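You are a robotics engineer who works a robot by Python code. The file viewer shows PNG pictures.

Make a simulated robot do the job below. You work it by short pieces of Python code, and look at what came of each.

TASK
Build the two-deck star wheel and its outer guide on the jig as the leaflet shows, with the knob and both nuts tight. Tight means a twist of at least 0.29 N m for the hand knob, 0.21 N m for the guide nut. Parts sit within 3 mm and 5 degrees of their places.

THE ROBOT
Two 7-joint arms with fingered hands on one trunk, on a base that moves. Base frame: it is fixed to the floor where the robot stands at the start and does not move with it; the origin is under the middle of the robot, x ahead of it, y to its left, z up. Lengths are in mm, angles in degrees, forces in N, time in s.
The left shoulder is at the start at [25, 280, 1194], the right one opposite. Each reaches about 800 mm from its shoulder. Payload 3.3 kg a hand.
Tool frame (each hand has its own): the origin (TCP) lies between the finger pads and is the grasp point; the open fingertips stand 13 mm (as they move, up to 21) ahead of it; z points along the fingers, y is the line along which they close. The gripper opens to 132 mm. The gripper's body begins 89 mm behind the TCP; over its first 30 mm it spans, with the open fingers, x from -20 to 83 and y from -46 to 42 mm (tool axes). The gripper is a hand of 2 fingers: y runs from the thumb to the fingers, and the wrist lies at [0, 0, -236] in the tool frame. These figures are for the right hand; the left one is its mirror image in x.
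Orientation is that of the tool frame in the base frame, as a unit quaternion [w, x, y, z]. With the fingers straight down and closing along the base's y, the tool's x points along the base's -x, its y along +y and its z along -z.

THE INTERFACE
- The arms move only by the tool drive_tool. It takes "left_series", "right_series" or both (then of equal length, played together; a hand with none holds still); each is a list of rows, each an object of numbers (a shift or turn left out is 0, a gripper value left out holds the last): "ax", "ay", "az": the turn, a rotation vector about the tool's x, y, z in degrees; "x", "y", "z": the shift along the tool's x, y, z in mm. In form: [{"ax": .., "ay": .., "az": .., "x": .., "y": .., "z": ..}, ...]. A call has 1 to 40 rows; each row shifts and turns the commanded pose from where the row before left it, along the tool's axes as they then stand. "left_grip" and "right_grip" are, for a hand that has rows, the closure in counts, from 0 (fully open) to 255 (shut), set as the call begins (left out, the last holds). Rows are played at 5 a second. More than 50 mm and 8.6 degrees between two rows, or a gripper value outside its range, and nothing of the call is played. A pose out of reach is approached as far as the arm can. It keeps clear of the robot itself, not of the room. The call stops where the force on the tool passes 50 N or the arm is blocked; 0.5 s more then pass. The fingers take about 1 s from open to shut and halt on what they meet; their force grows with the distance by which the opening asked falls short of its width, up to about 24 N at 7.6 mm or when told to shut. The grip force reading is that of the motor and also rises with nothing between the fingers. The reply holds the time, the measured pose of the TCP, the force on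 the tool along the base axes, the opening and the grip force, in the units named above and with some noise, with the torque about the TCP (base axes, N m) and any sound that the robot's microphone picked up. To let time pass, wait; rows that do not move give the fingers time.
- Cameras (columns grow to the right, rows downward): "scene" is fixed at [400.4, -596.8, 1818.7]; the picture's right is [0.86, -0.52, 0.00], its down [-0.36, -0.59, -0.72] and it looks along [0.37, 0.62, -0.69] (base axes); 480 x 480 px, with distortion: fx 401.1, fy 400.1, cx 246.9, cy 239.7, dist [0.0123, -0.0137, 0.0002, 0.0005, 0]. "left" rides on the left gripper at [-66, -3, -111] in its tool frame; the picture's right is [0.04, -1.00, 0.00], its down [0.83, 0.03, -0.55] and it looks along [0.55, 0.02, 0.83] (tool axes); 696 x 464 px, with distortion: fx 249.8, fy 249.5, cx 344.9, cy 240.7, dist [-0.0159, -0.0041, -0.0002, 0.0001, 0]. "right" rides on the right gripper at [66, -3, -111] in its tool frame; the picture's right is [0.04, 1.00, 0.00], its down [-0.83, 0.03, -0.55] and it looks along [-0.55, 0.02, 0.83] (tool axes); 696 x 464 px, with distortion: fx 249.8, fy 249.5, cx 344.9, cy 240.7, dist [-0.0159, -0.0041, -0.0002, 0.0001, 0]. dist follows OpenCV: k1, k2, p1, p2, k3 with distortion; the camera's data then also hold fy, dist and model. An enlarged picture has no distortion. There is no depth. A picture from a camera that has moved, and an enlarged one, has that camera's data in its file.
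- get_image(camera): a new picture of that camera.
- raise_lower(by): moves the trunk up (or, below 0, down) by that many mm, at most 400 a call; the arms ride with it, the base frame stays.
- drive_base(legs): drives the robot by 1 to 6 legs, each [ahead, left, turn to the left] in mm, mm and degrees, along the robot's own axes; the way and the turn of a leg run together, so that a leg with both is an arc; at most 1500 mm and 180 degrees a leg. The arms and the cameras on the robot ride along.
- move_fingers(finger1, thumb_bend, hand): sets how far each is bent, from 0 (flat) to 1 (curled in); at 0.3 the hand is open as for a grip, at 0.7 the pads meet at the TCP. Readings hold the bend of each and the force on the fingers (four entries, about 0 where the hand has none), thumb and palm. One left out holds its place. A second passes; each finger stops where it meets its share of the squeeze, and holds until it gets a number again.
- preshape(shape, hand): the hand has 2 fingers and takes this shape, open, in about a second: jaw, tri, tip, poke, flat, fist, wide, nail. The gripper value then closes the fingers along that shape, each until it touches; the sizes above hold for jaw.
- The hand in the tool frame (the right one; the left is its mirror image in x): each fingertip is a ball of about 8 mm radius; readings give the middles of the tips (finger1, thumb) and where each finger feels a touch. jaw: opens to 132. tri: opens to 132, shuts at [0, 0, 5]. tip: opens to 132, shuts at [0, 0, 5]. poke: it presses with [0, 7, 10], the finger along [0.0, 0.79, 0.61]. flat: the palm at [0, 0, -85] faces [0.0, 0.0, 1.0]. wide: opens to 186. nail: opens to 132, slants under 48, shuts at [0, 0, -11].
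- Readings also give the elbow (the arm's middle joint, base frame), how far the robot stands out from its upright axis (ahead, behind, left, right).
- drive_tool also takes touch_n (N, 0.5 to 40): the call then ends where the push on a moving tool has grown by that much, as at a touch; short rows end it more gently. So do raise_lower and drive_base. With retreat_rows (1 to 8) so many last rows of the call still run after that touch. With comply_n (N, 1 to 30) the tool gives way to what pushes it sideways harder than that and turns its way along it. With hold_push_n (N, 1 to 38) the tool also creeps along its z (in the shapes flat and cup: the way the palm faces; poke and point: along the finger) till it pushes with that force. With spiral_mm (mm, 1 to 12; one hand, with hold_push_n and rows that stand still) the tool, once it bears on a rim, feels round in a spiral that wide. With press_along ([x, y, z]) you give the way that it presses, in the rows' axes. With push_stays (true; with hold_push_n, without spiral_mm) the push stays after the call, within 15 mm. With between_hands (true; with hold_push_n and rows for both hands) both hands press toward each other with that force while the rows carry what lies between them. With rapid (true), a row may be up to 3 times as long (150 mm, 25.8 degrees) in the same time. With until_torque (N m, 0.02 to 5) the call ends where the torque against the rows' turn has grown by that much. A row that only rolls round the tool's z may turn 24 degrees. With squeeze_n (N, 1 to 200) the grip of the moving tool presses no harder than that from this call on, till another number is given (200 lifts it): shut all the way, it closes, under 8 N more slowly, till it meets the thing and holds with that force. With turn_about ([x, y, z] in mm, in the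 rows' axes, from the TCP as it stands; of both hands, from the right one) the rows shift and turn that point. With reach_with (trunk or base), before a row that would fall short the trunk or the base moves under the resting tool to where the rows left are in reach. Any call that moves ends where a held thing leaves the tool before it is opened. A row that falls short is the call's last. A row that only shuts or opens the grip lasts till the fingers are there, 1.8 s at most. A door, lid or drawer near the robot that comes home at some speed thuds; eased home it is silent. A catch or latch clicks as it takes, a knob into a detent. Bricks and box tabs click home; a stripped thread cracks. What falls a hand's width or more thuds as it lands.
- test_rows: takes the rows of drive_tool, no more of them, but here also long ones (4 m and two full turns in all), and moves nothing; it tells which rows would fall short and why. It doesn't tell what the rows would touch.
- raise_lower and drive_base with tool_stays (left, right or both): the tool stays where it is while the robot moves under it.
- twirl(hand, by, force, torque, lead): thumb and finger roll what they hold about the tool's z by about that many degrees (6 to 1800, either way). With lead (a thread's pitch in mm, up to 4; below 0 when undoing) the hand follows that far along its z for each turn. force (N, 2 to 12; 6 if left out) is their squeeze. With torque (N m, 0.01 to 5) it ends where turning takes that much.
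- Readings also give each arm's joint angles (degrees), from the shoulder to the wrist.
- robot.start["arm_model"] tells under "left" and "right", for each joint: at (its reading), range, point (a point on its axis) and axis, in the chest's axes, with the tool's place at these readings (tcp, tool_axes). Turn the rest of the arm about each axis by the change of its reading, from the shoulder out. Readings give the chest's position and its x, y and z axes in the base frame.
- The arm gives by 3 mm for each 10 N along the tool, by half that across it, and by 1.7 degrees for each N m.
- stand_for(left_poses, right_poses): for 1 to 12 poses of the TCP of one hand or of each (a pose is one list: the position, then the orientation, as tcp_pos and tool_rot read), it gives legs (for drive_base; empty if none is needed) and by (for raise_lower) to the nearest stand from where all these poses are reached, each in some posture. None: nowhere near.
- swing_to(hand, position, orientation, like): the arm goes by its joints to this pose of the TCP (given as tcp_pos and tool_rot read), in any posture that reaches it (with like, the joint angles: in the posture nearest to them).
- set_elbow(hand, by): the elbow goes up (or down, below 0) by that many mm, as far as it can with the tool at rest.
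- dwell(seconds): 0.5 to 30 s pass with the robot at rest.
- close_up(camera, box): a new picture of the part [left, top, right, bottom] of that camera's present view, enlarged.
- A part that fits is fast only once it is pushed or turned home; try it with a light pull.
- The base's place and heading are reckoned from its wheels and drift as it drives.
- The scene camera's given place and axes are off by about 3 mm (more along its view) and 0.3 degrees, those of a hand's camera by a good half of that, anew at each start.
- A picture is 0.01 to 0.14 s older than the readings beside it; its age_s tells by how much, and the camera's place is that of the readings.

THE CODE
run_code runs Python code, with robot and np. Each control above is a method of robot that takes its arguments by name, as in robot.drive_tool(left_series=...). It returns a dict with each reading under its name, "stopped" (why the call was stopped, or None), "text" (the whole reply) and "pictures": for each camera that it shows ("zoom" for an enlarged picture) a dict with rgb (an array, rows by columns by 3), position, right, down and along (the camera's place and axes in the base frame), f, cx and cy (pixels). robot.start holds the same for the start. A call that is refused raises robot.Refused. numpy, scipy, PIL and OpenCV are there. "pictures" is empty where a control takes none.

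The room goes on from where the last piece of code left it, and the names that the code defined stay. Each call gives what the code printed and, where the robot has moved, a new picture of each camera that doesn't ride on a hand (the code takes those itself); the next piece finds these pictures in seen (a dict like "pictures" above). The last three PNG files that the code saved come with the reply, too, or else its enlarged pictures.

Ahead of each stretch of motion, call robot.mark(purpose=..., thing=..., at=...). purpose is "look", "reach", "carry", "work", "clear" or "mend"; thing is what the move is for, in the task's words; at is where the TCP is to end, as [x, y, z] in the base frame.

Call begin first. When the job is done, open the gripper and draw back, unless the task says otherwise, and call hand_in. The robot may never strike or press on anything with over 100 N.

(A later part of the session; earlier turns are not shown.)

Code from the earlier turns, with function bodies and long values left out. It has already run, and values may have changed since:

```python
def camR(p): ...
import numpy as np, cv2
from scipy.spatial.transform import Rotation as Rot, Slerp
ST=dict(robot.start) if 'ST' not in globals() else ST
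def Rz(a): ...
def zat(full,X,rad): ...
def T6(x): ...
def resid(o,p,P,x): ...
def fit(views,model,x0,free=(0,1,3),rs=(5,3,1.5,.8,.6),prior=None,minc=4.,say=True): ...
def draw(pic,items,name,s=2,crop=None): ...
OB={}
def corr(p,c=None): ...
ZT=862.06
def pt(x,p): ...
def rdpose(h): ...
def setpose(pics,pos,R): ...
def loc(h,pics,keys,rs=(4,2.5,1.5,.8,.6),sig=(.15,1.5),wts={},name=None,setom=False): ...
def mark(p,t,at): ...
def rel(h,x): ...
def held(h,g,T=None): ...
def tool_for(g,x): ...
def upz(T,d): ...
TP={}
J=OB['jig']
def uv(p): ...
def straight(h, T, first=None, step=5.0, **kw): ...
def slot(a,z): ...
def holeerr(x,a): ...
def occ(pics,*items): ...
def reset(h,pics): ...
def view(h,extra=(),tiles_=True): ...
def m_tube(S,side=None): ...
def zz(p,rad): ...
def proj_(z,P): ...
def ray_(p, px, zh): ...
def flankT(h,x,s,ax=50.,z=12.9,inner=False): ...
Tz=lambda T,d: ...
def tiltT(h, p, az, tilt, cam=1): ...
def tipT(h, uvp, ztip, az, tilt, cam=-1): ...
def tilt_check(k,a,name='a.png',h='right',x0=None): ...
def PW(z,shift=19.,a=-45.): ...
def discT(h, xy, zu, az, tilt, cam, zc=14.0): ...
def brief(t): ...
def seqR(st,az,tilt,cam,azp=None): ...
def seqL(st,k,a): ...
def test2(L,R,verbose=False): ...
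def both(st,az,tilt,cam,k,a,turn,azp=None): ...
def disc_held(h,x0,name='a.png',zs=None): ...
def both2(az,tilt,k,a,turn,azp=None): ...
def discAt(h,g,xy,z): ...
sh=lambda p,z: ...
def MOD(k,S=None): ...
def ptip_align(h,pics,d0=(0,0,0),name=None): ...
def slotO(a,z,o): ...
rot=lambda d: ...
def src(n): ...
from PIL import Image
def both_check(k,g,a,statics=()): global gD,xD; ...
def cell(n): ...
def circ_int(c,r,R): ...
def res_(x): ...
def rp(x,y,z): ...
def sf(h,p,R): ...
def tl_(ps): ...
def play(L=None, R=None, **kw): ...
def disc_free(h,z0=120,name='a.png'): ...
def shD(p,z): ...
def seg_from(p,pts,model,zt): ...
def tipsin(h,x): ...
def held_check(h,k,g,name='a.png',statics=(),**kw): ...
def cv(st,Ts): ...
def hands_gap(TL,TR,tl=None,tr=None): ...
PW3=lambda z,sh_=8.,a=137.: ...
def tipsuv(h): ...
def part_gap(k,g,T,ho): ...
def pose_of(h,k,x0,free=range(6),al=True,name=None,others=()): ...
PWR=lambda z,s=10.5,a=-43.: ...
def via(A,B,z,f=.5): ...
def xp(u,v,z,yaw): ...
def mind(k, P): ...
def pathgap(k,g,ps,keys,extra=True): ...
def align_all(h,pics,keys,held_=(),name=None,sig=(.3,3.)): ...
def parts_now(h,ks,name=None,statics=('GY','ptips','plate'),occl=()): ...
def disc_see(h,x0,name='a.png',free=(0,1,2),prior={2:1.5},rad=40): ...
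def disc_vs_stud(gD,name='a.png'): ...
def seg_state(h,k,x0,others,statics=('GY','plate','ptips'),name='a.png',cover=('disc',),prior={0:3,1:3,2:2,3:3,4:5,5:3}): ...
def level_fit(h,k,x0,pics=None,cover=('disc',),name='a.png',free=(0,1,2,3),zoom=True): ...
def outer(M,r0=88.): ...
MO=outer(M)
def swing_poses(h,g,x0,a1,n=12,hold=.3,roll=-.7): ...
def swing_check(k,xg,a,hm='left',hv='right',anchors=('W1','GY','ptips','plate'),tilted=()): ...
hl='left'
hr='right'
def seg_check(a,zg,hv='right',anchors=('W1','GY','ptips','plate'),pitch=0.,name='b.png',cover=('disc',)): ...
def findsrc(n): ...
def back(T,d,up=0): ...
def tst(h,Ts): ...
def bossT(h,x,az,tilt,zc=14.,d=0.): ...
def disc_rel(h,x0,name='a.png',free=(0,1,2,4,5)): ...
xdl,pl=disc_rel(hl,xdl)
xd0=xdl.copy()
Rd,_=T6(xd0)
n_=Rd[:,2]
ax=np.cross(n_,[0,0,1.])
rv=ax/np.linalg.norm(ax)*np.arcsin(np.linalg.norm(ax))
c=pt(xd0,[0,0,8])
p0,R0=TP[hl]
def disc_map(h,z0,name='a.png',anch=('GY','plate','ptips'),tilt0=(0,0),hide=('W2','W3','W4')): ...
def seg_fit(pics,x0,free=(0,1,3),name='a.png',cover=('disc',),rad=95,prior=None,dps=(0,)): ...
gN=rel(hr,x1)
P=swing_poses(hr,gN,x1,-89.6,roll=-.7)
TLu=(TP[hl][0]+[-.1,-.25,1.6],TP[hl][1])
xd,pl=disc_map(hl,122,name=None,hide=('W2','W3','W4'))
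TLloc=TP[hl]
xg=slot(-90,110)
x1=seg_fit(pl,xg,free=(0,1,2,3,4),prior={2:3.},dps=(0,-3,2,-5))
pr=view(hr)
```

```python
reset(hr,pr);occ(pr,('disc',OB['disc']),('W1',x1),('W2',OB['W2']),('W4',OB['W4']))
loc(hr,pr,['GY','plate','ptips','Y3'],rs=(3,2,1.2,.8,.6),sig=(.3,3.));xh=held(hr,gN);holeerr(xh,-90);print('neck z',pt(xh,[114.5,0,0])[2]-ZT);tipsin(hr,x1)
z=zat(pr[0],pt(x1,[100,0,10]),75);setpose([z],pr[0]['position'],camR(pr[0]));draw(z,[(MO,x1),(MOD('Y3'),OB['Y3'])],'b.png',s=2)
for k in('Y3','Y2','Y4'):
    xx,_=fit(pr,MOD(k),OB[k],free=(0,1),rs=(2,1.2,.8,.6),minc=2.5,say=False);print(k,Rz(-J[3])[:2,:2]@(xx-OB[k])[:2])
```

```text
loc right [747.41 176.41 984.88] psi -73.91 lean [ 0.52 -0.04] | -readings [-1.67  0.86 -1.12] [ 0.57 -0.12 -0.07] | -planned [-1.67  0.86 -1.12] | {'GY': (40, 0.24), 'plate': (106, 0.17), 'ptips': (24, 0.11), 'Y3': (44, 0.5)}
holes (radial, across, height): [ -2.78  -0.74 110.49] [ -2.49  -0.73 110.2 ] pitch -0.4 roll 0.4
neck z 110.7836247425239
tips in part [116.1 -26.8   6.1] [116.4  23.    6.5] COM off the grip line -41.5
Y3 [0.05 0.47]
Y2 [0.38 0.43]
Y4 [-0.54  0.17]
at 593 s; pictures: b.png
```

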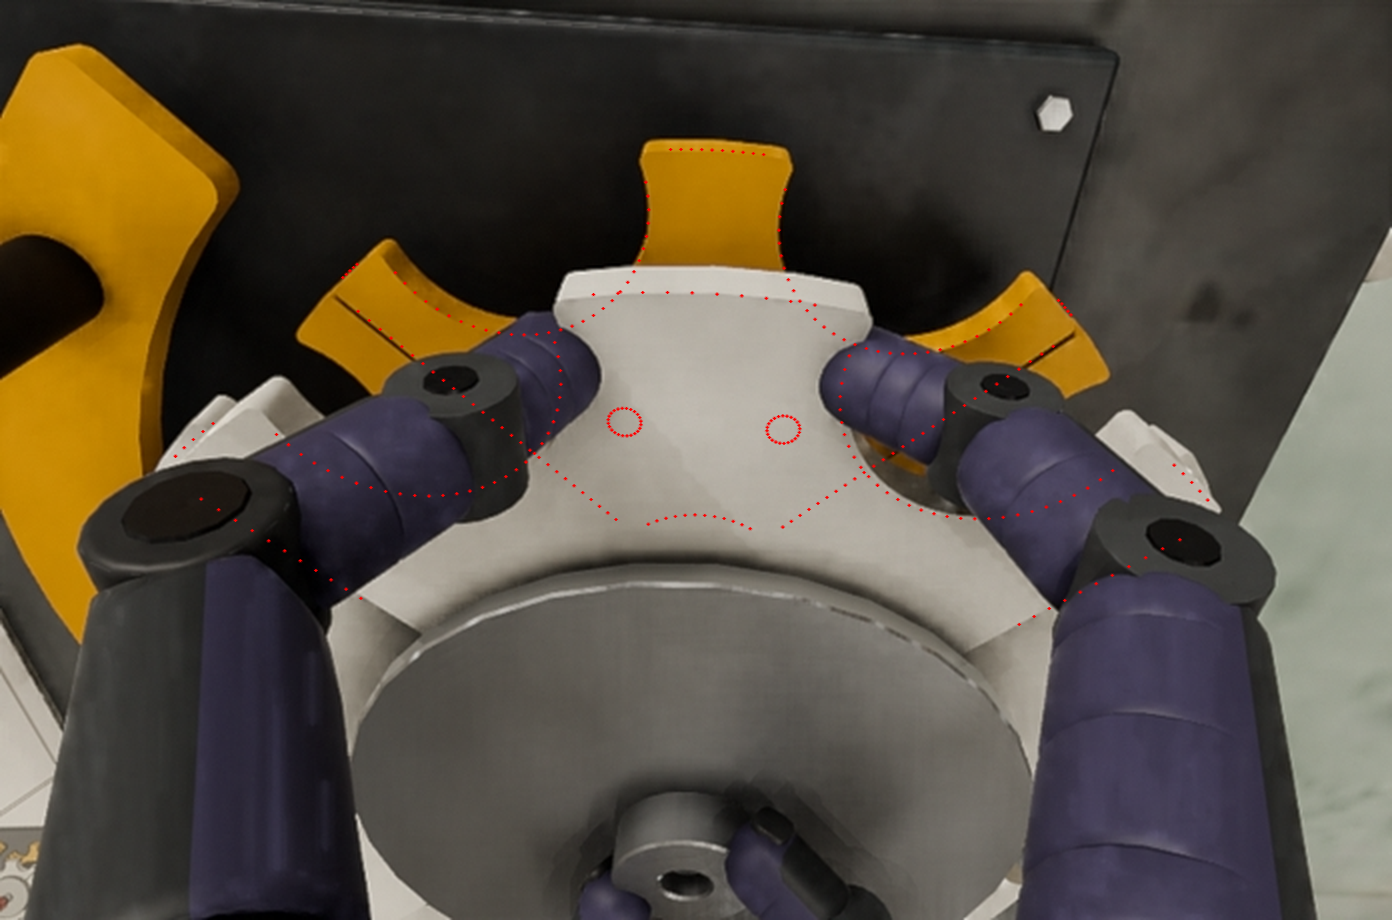

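```python
er=Rz(OB['hub'][3]-90)@np.array([1.,0,0]);p0,R0=TP[hr]
r=play(None,[(p0+er*1.1,R0),(p0+er*2.1-[0,0,.5],R0),(p0+er*2.1-[0,0,1.5],R0)],touch_n=6.)
xd,pl=disc_map(hl,122,name=None,hide=('W2','W3','W4'));OB['disc']=xd.copy();TLloc=TP[hl]
xg=slot(-90,110);xg[4]=-2;xg[:3]+=pt(slot(-90,110.5),[114.5,0,0])-pt(xg,[114.5,0,0])
x1=seg_fit(pl,xg,free=(0,1,2,3,4),prior={2:3.},dps=(0,-3,2,-5));holeerr(x1,-90)
```

```text
t 594.1 stopped: None
left [ 715.08  285.61 1002.4 ] psi -38.5 F [-0.4, -0.8, -2.4] T [-0.01, 0.06, -0.03] w 26.0 gf 23.8 tips [[0.0, 20.0, 3.9], [0.7, -17.7, 4.5]] ff [21.0, 21.3] q [75, 2, -85, 65, -52, 16, 141]
right [748.74 175.77 983.6 ] psi -74.1 F [1.5, -0.2, -0.4] T [-0.04, 0.0, -0.11] w 36.5 gf 24.6 tips [[0.1, 24.8, 4.5], [0.7, -25.0, 4.5]] ff [21.5, 22.9] q [103, 26, -112, 123, -70, 1, 51]
  > left_touch: [[0.7, 16.9, 3.8], [-0.1, -14.4, 4.4]]
  > right_touch: [[-0.2, 23.6, 3.5], [0.1, -20.3, 3.3]]
  > right joints allow a turn about the tool's z of: [120.0, -220.0]
  > stops so far: 1, the hardest at 53 N
loc left [ 715.47  287.13 1003.29] psi -38.35 lean [ 31.67 -28.42] | -readings [0.41 1.33 0.99] [ 0.05 -0.02  0.1 ] | -planned [0.41 1.33 0.99] | {'GY': (72, 0.07), 'plate': (47, 0.28), 'ptips': (48, 0.27)}
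disc [718.05 285.95 983.96   0.     1.09  -0.59] inl 61 under 121.9
inl 71 [717.64 286.12 968.61 -74.5   -2.15   0.  ] neck z 110.9
holes (radial, across, height): [ -0.2   -0.73 108.74] [ -0.27  -0.73 108.74] pitch -2.2 roll 0.0
at 594 s; pictures: scene, a.png
```

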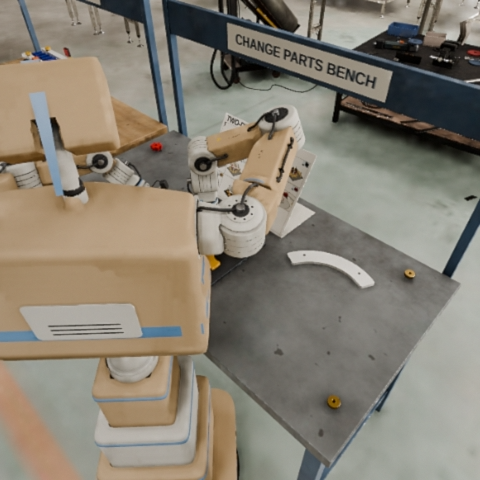

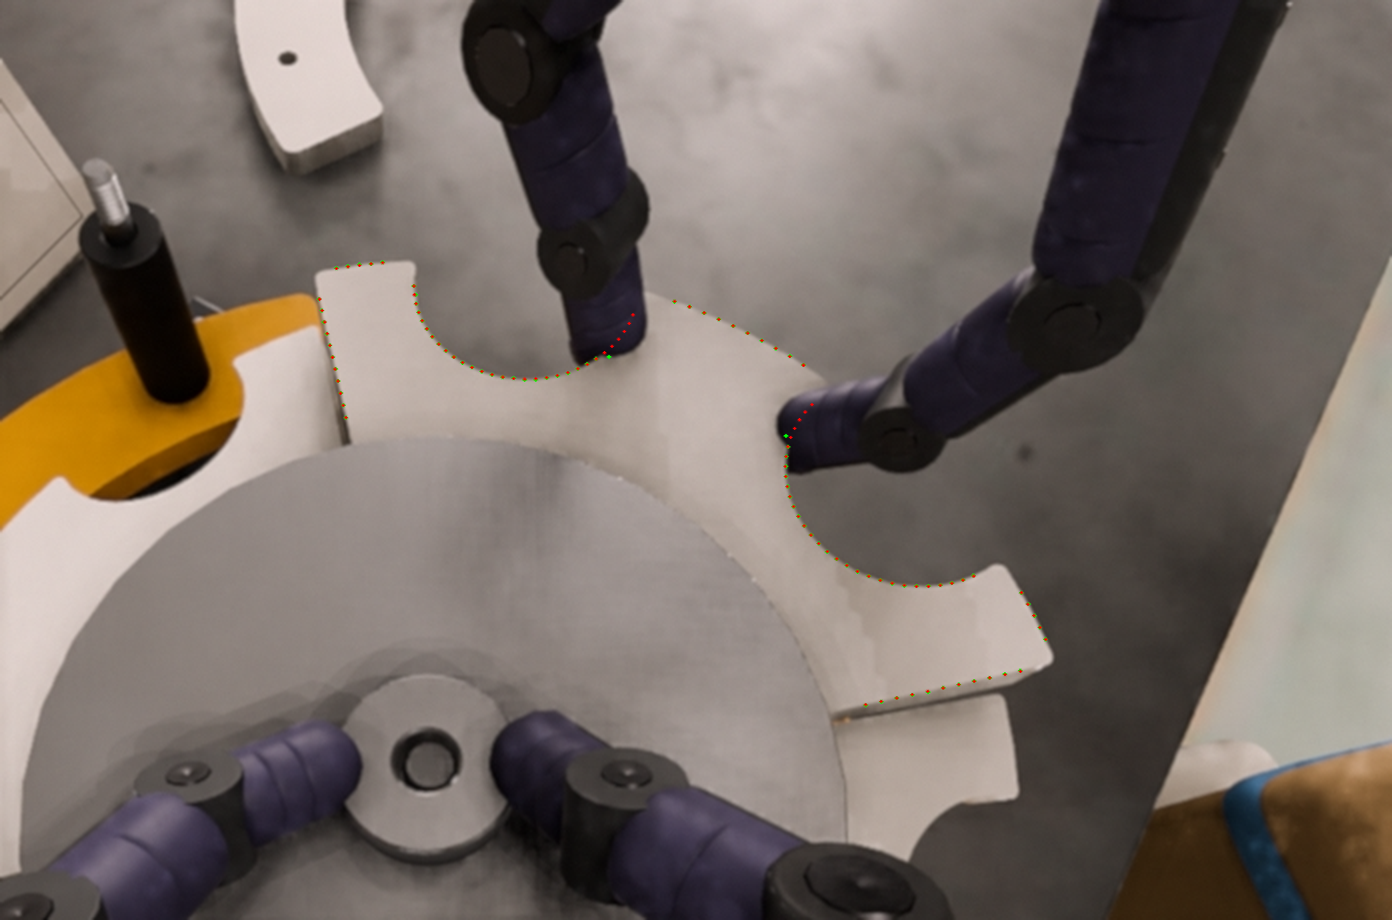

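```python
p0,R0=rdpose(hr);TP[hr]=(p0,R0);eu3=Rz(J[3])@np.array([1.,0,0])
r=straight(hr,(p0+.4*eu3-[0,0,10.9],R0),step=2.8,touch_n=6.)
xd,pl=disc_map(hl,122,name=None,hide=('W2','W3','W4'));OB['disc']=xd.copy();TLloc=TP[hl]
x1=seg_fit(pl,slot(-90,100),free=(0,1,2,3,4),prior={2:3.},dps=(0,-3,3,-6));holeerr(x1,-90)
```

```text
t 595.2 stopped: None
right [750.01 173.94 972.8 ] psi -74.1 F [0.9, -2.2, 1.2] T [0.04, -0.01, -0.06] w 36.8 gf 23.7 tips [[0.1, 24.8, 4.5], [0.7, -25.0, 4.5]] ff [21.9, 22.5] q [101, 26, -113, 122, -70, -1, 50]
  > left_touch: [[0.4, 16.4, 3.5], [-0.2, -14.1, 3.8]]
  > right_touch: [[-0.2, 23.0, 4.0], [0.4, -20.5, 4.7]]
  > right joints allow a turn about the tool's z of: [120.0, -220.0]
  > stops so far: 1, the hardest at 53 N
loc left [ 715.46  287.28 1003.32] psi -38.36 lean [ 31.66 -28.44] | -readings [0.54 1.51 0.82] [ 0.02 -0.02  0.08] | -planned [0.54 1.51 0.82] | {'GY': (71, 0.08), 'plate': (56, 0.2), 'ptips': (48, 0.21)}
disc [718.47 285.64 983.83   0.     0.16  -1.64] inl 63 under 121.8
inl 76 [718.24 285.91 978.14 -74.38   7.58   0.  ] neck z 101.0
holes (radial, across, height): [ -0.35  -0.08 108.39] [ -0.33  -0.08 108.39] pitch 7.6 roll 0.0
at 595 s; pictures: scene, a.png
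```

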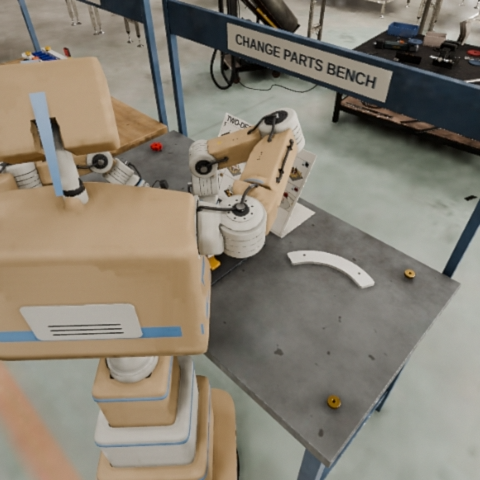

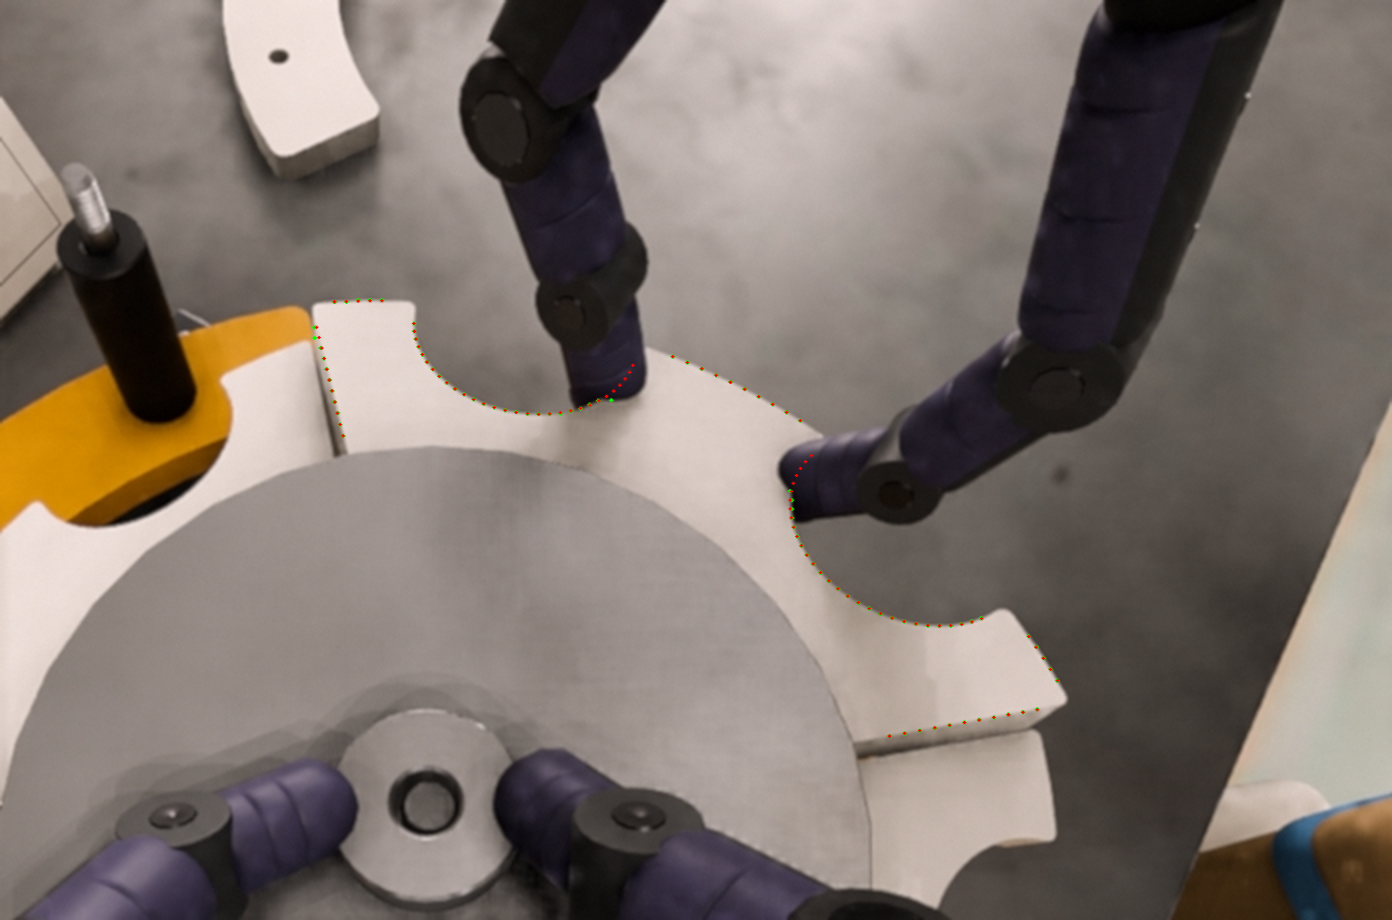

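```python
pr=view(hr);reset(hr,pr);occ(pr,('disc',OB['disc']),('W1',x1),('W2',OB['W2']),('W4',OB['W4']))
loc(hr,pr,['GY','plate','ptips','Y3'],rs=(3,2,1.2,.8,.6),sig=(.3,3.));TRloc=TP[hr]
ims=[]
for pp in(pl,pr):
    row=[]
    for s in(1,-1):
        z=zat(pp[0],pt(x1,[72,72*s,8]),38);row.append(np.array(Image.fromarray(z['rgb']).resize((696,464),Image.BICUBIC)))
    ims.append(np.hstack(row))
Image.fromarray(np.vstack(ims)).save('a.png')
z=zat(pr[0],pt(x1,[100,0,10]),85);setpose([z],pr[0]['position'],camR(pr[0]));draw(z,[(MO,x1),(MOD('Y3'),OB['Y3'])],'b.png',s=2)
r=robot.dwell(seconds=.5) if False else None
print({k:ST[k] for k in ST if 'force' in k or 'torque' in k})
```

```text
loc right [747.6  173.69 973.53] psi -74.07 lean [ 0.4  -0.04] | -readings [-1.33  0.33 -0.12] [ 0.43 -0.1  -0.14] | -planned [-1.33  0.33 -0.12] | {'GY': (31, 0.24), 'plate': (107, 0.14), 'ptips': (24, 0.08), 'Y3': (31, 0.51)}
{'left_force': [-0.4, -0.3, -1.7], 'left_torque': [-0.02, 0.02, -0.01], 'left_grip_force': 23.5, 'left_finger forces': [21.2, 0.1, 0.0, 0.0, 21.2, 0.0], 'right_force': [0.9, -2.2, 1.2], 'right_torque': [0.04, -0.01, -0.06], 'right_grip_force': 23.7, 'right_finger forces': [21.9, 0.1, 0.1, 0.1, 22.5, 0.1], 'left_mean force': [-1.04, -2.23, -2.74], 'right_mean force': [-0.05, 0.04, 0.0]}
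at 595 s; pictures: a.png, b.png
```

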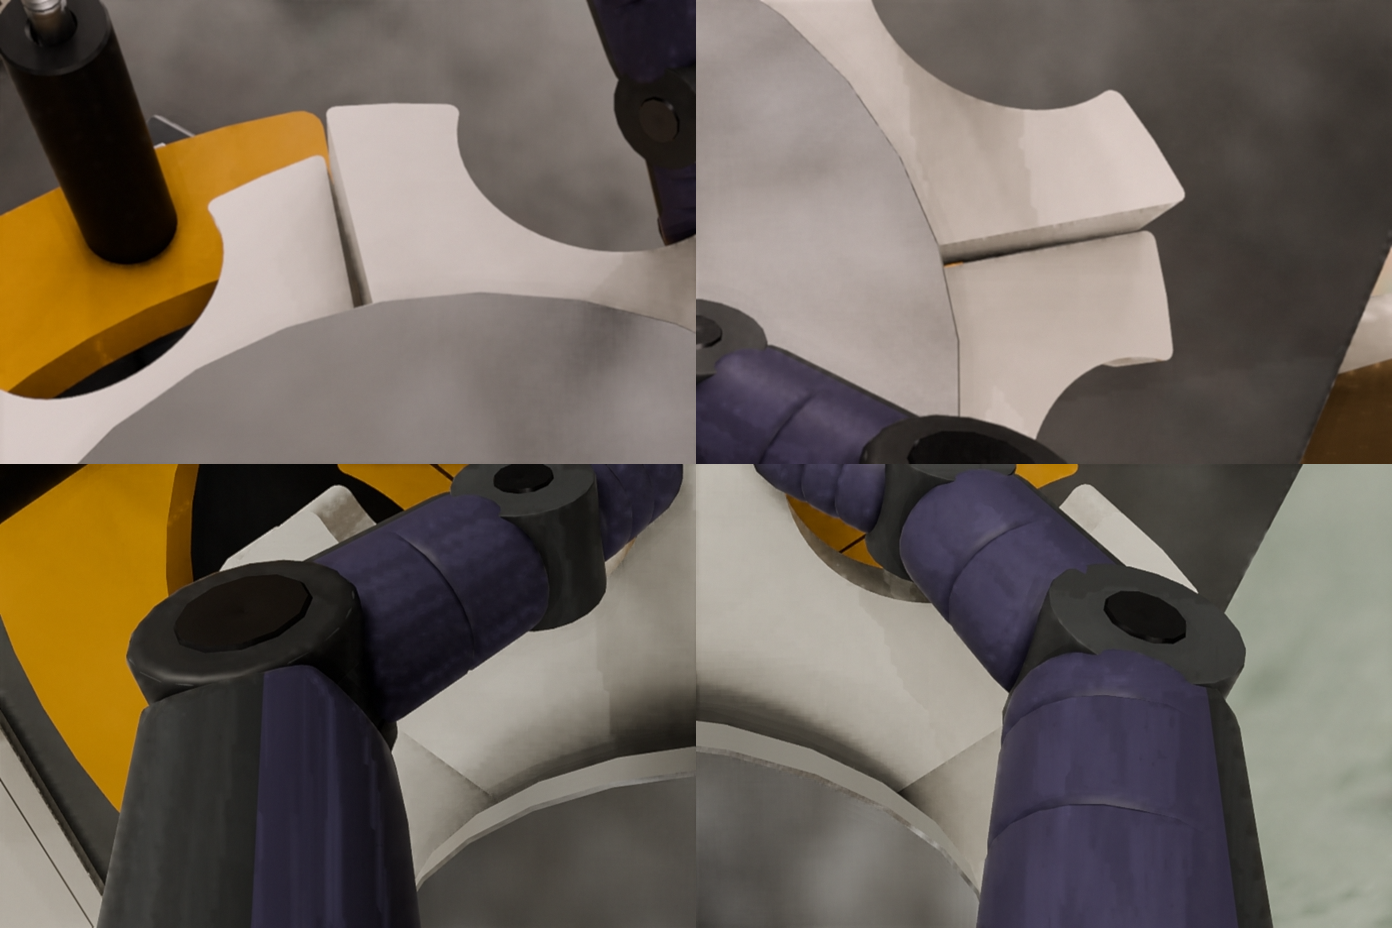

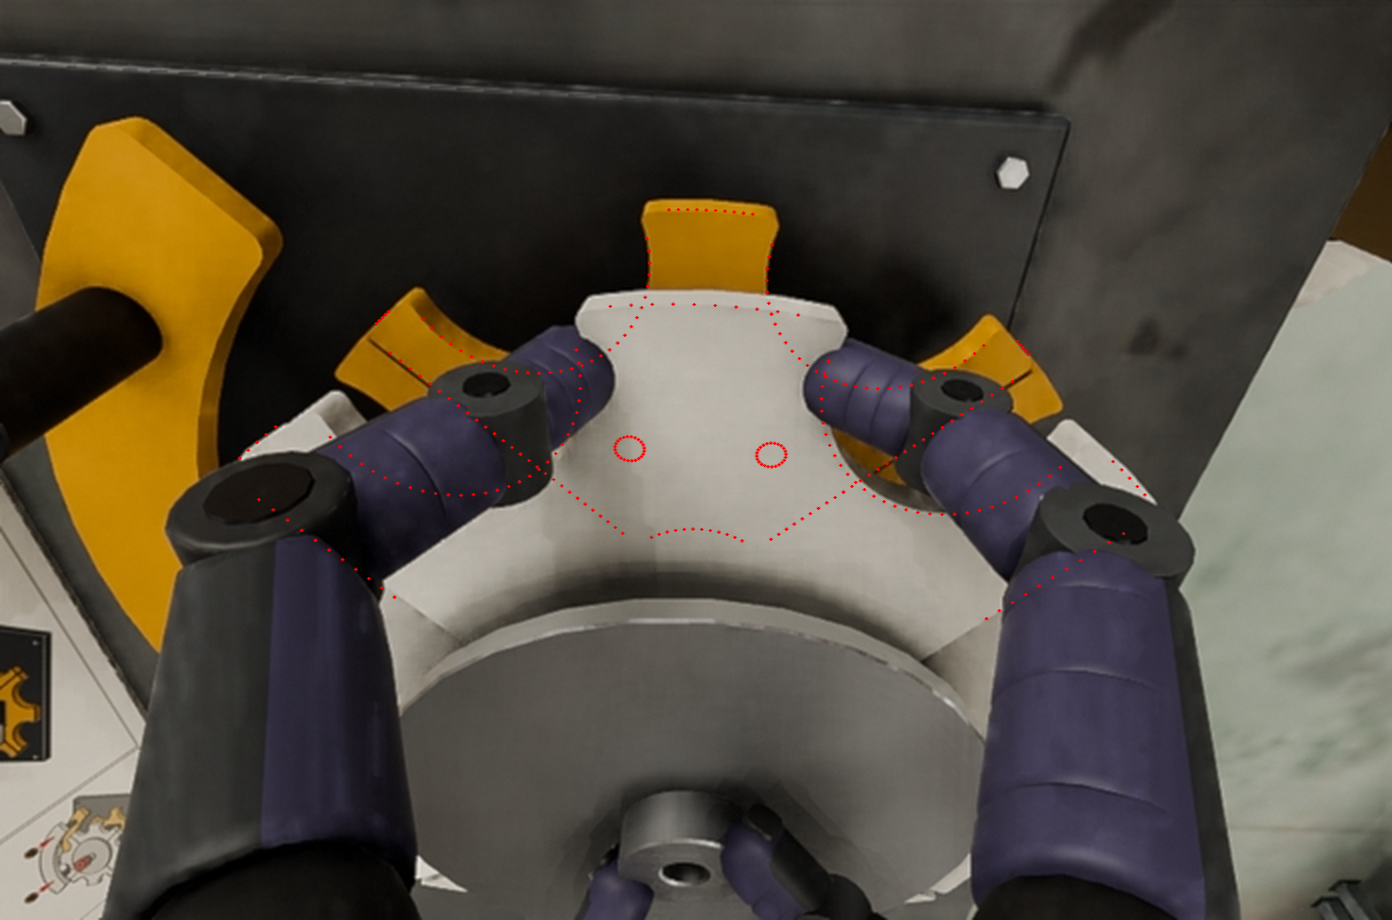

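```python
TP[hr]=rdpose(hr);p0,R0=TP[hr];d=er*.9+eu3*.3
r=play(None,[(p0+d*.5,R0),(p0+d,R0),(p0+d,R0),(p0+d,R0)])
xd,pl=disc_map(hl,122,name=None,hide=('W2','W3','W4'));OB['disc']=xd.copy();TLloc=TP[hl]
x1=seg_fit(pl,slot(-90,100),free=(0,1,2,3,4),prior={2:3.},dps=(0,-3,3,7));holeerr(x1,-90)
```

```text
t 596.1 stopped: None
left [ 714.98  285.62 1002.6 ] psi -38.5 F [0.8, -0.3, -2.4] T [-0.02, 0.01, 0.02] w 26.0 gf 24.3 tips [[0.0, 20.0, 3.9], [0.7, -17.7, 4.5]] ff [21.2, 21.2] q [75, 2, -85, 65, -52, 16, 141]
right [750.11 173.94 972.8 ] psi -74.1 F [0.8, -1.8, 0.8] T [0.03, -0.01, -0.05] w 36.8 gf 23.6 tips [[0.1, 24.8, 4.5], [0.7, -25.0, 4.5]] ff [22.0, 22.6] q [101, 26, -113, 122, -70, -1, 50]
  > left_mean force: [0.14, -0.38, -2.34]
  > left_touch: [[0.3, 16.9, 4.5], [-0.1, -14.4, 3.6]]
  > right_mean force: [1.45, -2.12, 1.16]
  > right_touch: [[-0.2, 23.5, 4.0], [-0.5, -20.6, 3.3]]
  > right joints allow a turn about the tool's z of: [120.0, -220.0]
  > stops so far: 1, the hardest at 53 N
loc left [ 715.35  287.23 1003.28] psi -38.41 lean [ 31.69 -28.42] | -readings [0.43 1.42 0.78] [ 0.05 -0.05  0.09] | -planned [0.43 1.42 0.78] | {'GY': (71, 0.08), 'plate': (54, 0.19), 'ptips': (48, 0.24)}
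disc [718.4  285.66 983.77   0.     0.15  -1.68] inl 69 under 121.7
inl 76 [718.23 285.85 977.89 -74.41   7.52   0.  ] neck z 100.8
holes (radial, across, height): [ -0.28  -0.14 108.2 ] [ -0.28  -0.14 108.2 ] pitch 7.5 roll 0.0
at 596 s; pictures: scene, a.png
```

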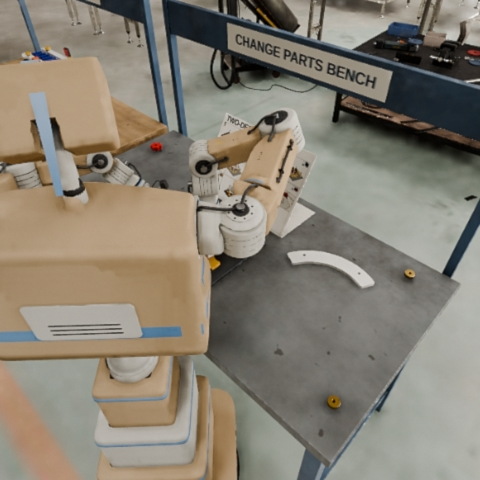

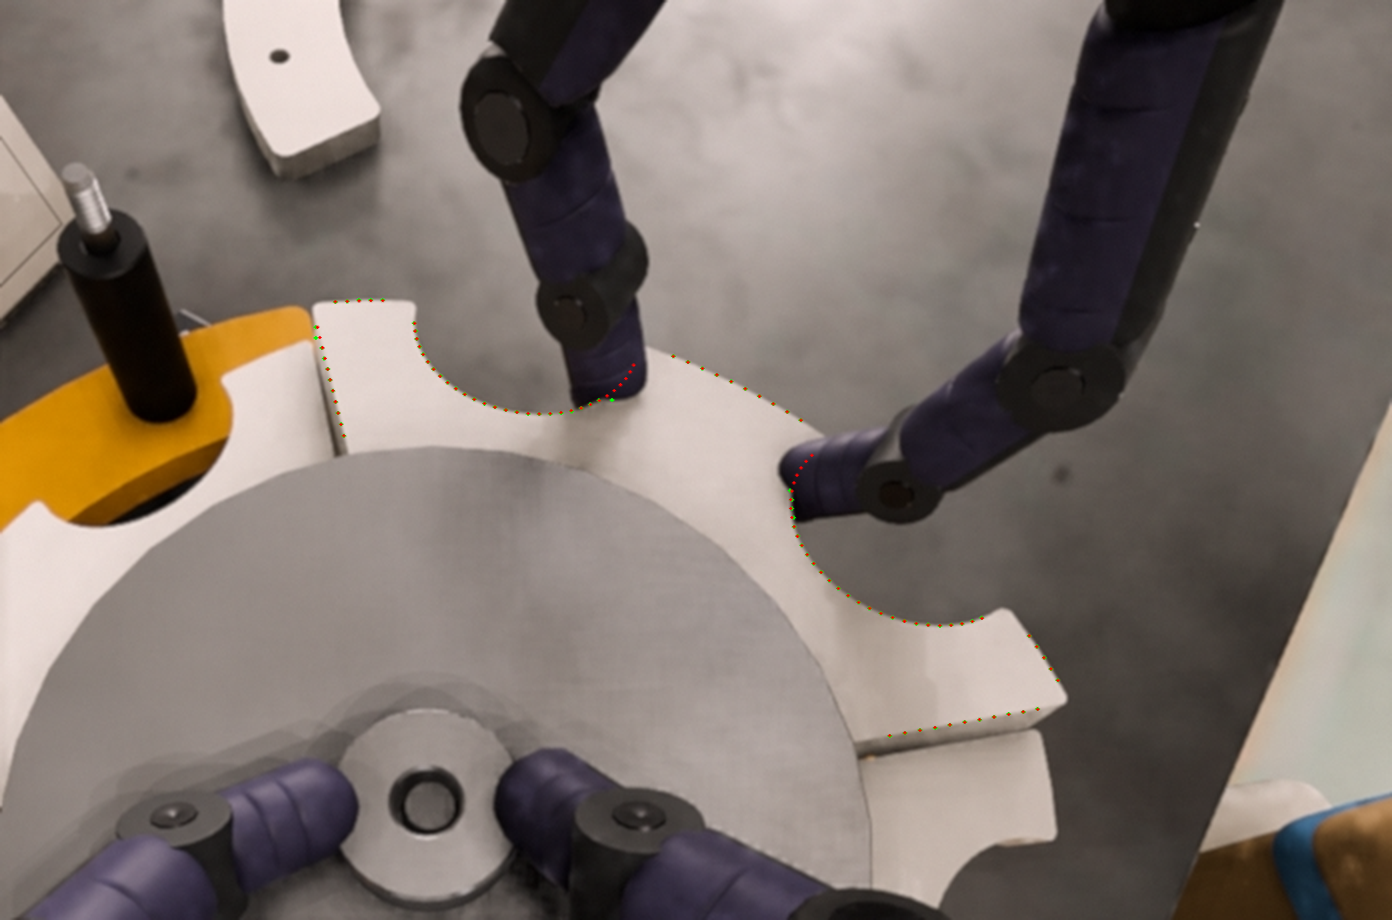

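```python
p0,R0=TP[hr];d=er*1.+eu3*.35
r=play(None,[(p0+d,R0),(p0+d,R0),(p0+d,R0)])
xd,pl=disc_map(hl,122,name=None,hide=('W2','W3','W4'));OB['disc']=xd.copy();TLloc=TP[hl]
x1=seg_fit(pl,slot(-90,100),free=(0,1,2,3,4),prior={2:3.},dps=(0,-3,3,7));holeerr(x1,-90)
```

```text
t 596.8 stopped: None
left [ 715.08  285.71 1002.5 ] psi -38.5 F [-0.5, 0.2, -1.3] T [0.01, 0.01, -0.01] w 26.0 gf 23.5 tips [[0.0, 20.0, 3.9], [0.7, -17.7, 4.5]] ff [20.9, 21.3] q [75, 2, -85, 65, -52, 16, 141]
right [750.   173.44 972.4 ] psi -74.0 F [1.8, -0.2, 0.9] T [0.05, -0.02, -0.08] w 36.3 gf 24.4 tips [[0.1, 24.8, 4.5], [0.7, -25.0, 4.5]] ff [21.6, 23.0] q [101, 26, -113, 123, -70, -1, 50]
  > left_mean force: [-0.02, -0.25, -2.1]
  > left_touch: [[0.5, 17.1, 4.2], [-0.1, -14.1, 3.5]]
  > right_mean force: [1.23, -0.82, 1.47]
  > right_touch: [[0.0, 23.0, 4.6], [-0.4, -20.4, 3.8]]
  > right joints allow a turn about the tool's z of: [120.0, -220.0]
  > stops so far: 1, the hardest at 53 N
loc left [ 715.51  287.2  1003.26] psi -38.38 lean [ 31.68 -28.4 ] | -readings [0.49 1.34 0.86] [ 0.06 -0.03  0.11] | -planned [0.49 1.34 0.86] | {'GY': (71, 0.08), 'plate': (54, 0.25), 'ptips': (48, 0.23)}
disc [718.2  285.86 983.66   0.     0.94  -0.87] inl 68 under 121.6
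inl 78 [718.17 285.41 977.2  -74.35   7.36   0.  ] neck z 100.5
holes (radial, across, height): [  0.13  -0.25 107.67] [  0.17  -0.25 107.67] pitch 7.4 roll 0.0
at 597 s; pictures: scene, a.png
```

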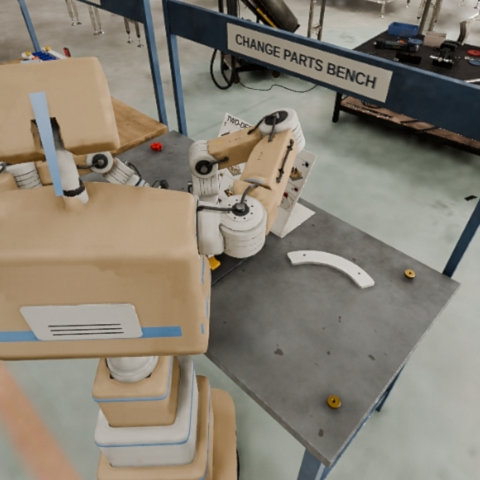

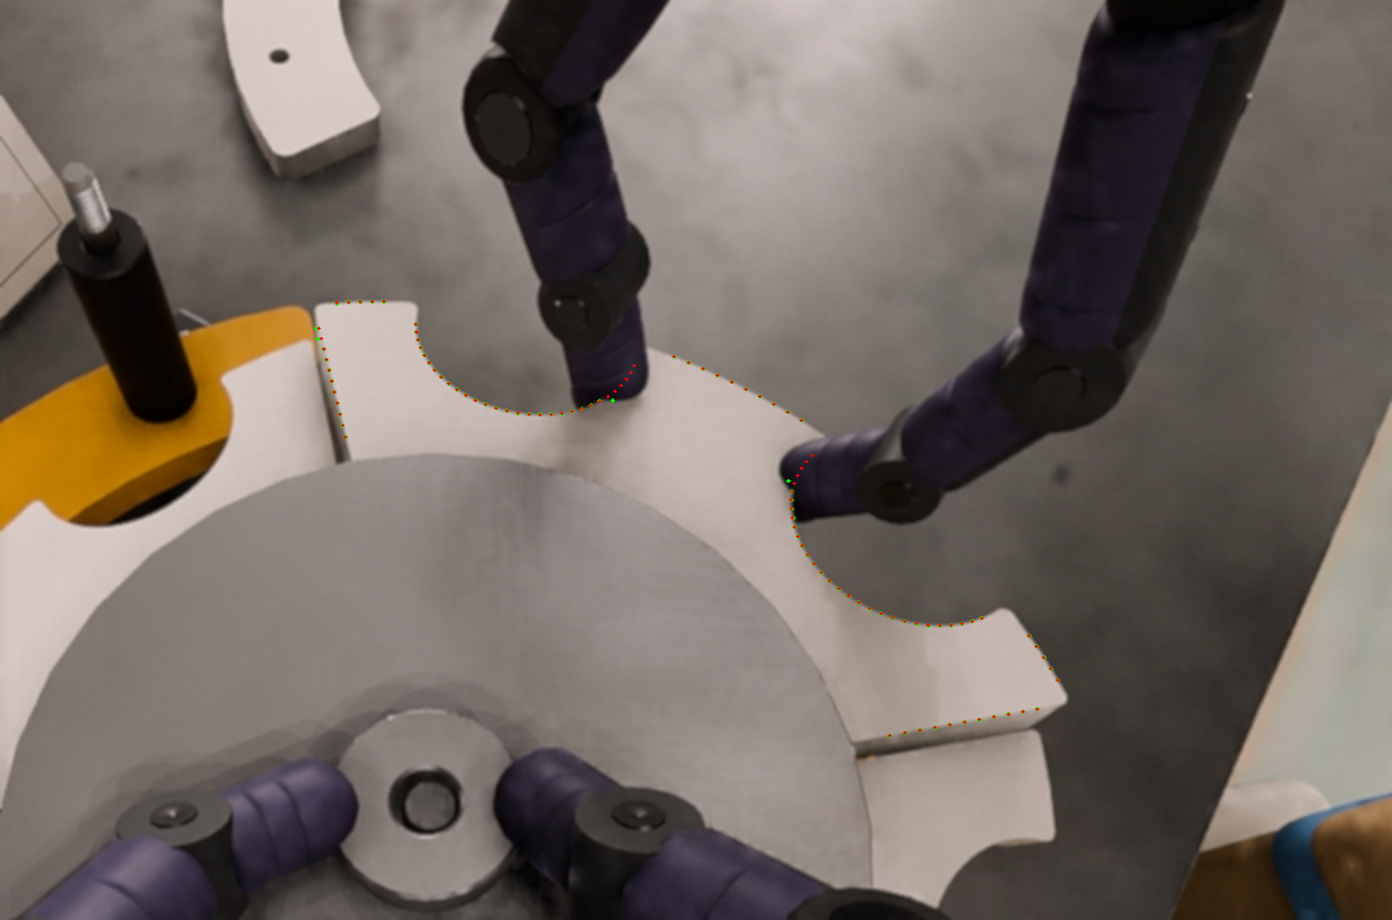

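```python
p0,R0=TP[hr];d=er*.6+eu3*.9
r=play(None,[(p0+d,R0),(p0+d,R0),(p0+d,R0)])
xd,pl=disc_map(hl,122,name=None,hide=('W2','W3','W4'));OB['disc']=xd.copy();TLloc=TP[hl]
x1=seg_fit(pl,slot(-90,100),free=(0,1,2,3,4),prior={2:3.},dps=(0,-3,3,7));holeerr(x1,-90)
```

```text
t 597.5 stopped: None
left [ 715.08  285.71 1002.4 ] psi -38.5 F [0.9, 0.1, -2.1] T [0.0, 0.01, 0.0] w 26.0 gf 23.8 tips [[0.0, 20.0, 3.9], [0.7, -17.7, 4.5]] ff [21.1, 21.1] q [75, 2, -85, 65, -52, 16, 141]
right [751.69 172.91 972.2 ] psi -73.9 F [0.1, 2.0, -0.8] T [0.0, 0.03, 0.02] w 36.7 gf 24.1 tips [[-0.2, 25.7, 3.9], [0.7, -25.0, 4.5]] ff [22.2, 22.2] q [101, 26, -113, 123, -70, -1, 49]
  > left_mean force: [0.61, -0.81, -2.49]
  > left_touch: [[0.9, 17.0, 4.1], [-0.8, -13.7, 3.6]]
  > right_mean force: [-0.29, 0.32, -0.22]
  > right_touch: [[-0.1, 23.3, 4.4], [0.4, -21.5, 4.3]]
  > right joints allow a turn about the tool's z of: [120.0, -220.0]
  > stops so far: 1, the hardest at 53 N
loc left [ 715.3   287.34 1002.88] psi -38.55 lean [ 31.7  -28.41] | -readings [0.27 1.48 0.57] [ 0.11 -0.1   0.02] | -planned [0.27 1.48 0.57] | {'GY': (71, 0.17), 'plate': (48, 0.23), 'ptips': (48, 0.08)}
disc [717.94 286.11 983.32   0.     1.15  -0.63] inl 67 under 121.3
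inl 71 [718.92 285.13 962.47 -74.2    0.4    0.  ] neck z 99.6
holes (radial, across, height): [  1.02   0.54 100.01] [  1.17   0.54 100.01] pitch 0.4 roll 0.0
at 598 s; pictures: scene, a.png
```

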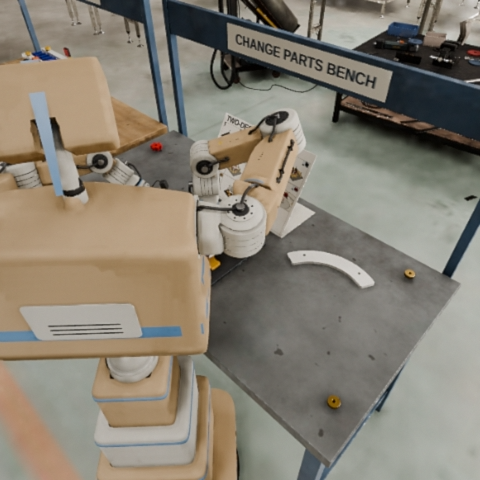

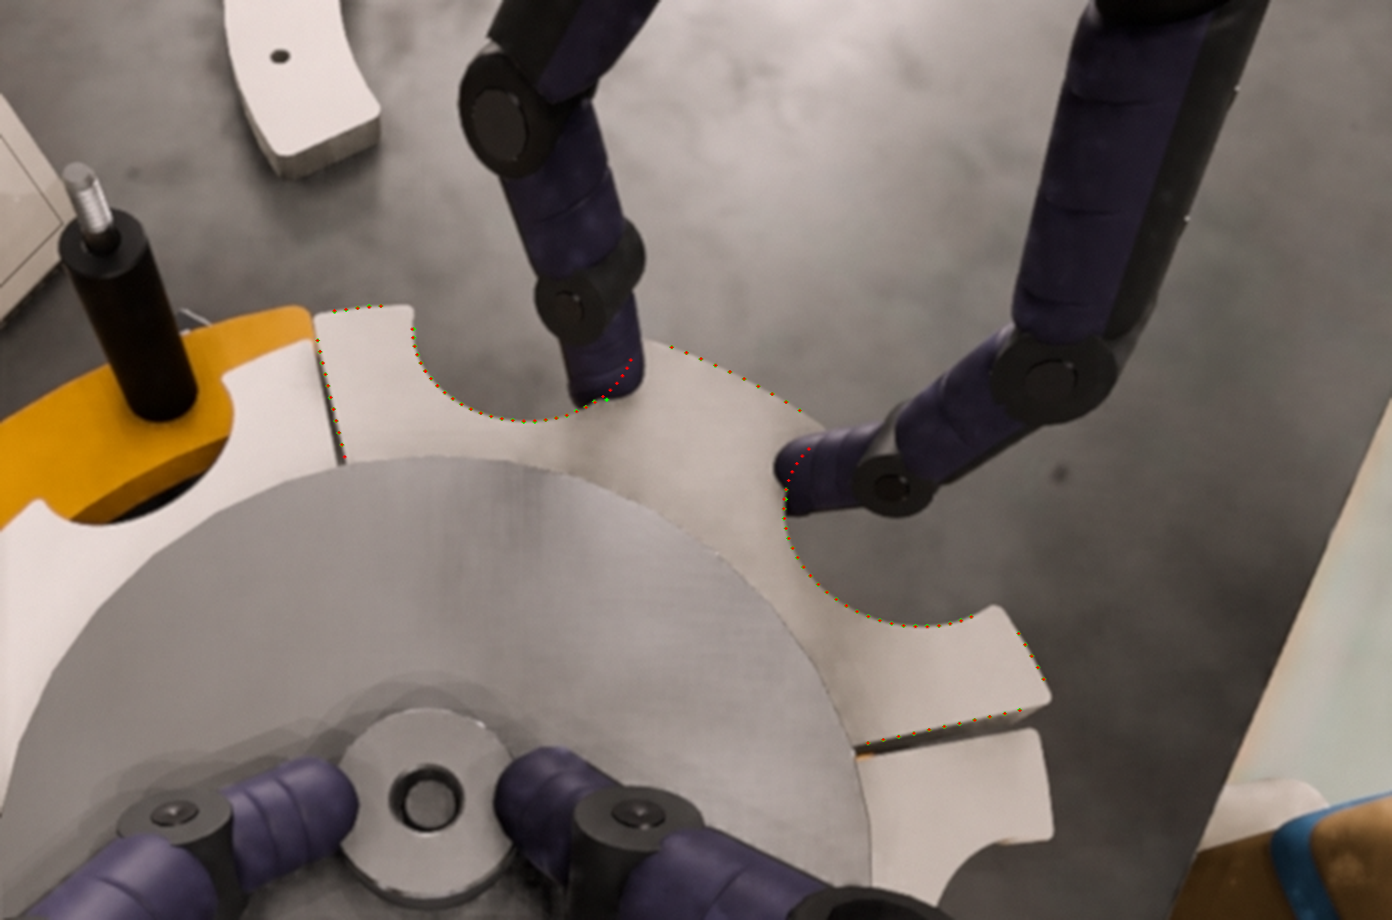

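```python
OB['W1']=slot(-90,100);TP[hl]=TLloc
xt=np.r_[OB['posts'][:2],ZT+113.7,xd[3],0,0];g_=rel(hl,xd);xm=xd.copy();xm[2]=ZT+121.5;g_=rel(hl,xm)
xt[:2]=xd[:2]+[.1,-.1];xt[4:]=xd[4:]*.3
T=tool_for(g_,xt);mark('carry','clamp disc',T[0])
r=straight(hl,T,step=2.,touch_n=5.)
xd,pl=disc_map(hl,114,name='a.png');OB['disc']=xd.copy();TLloc=TP[hl]
for k,a in(('W2',0),('W4',180),('W1',-90)):
    x_=seg_fit(pl,slot(a,100),free=(0,1,2,3,4),prior={0:1,1:1,2:3.,3:1},dps=(0,3,6),name=None);holeerr(x_,a)
```

```text
t 598.7 stopped: None
left [714.61 287.12 993.7 ] psi -39.6 F [0.6, -1.5, -2.8] T [0.01, -0.03, -0.01] w 26.0 gf 23.4 tips [[0.0, 20.0, 3.9], [0.7, -17.7, 4.5]] ff [21.0, 21.2] q [73, 3, -85, 65, -50, 16, 140]
  > left_touch: [[-0.8, 16.8, 4.1], [-0.1, -14.2, 4.3]]
  > right_touch: [[0.4, 22.9, 4.1], [0.0, -21.5, 4.7]]
  > left joints allow a turn about the tool's z of: [360.0, -60.0]
  > stops so far: 1, the hardest at 53 N
loc left [715.32 287.41 994.43] psi -39.51 lean [ 32.15 -28.21] | -readings [0.38 0.77 0.56] [-0.14 -0.1  -0.03] | -planned [0.38 0.77 0.56] | {'GY': (61, 0.09), 'plate': (34, 0.23), 'ptips': (48, 0.14)}
disc [717.87 285.84 974.78   0.     0.36   0.27] inl 49 under 112.7
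inl 73 [718.8  285.97 966.77  15.08   4.21   0.  ] neck z 96.3
holes (radial, across, height): [  0.48  -0.79 100.43] [  0.1   -0.79 100.43] pitch 4.2 roll 0.0
inl 21 [718.81 286.38 970.46 195.87   6.32   0.  ] neck z 95.8
holes (radial, across, height): [ -1.02   0.14 101.99] [ -0.82   0.14 101.99] pitch 6.3 roll 0.0
inl 65 [719.09 284.85 961.63 -74.22   0.11   0.  ] neck z 99.4
holes (radial, across, height): [ 1.36  0.61 99.46] [ 1.49  0.61 99.46] pitch 0.1 roll 0.0
at 599 s; pictures: scene, a.png
```

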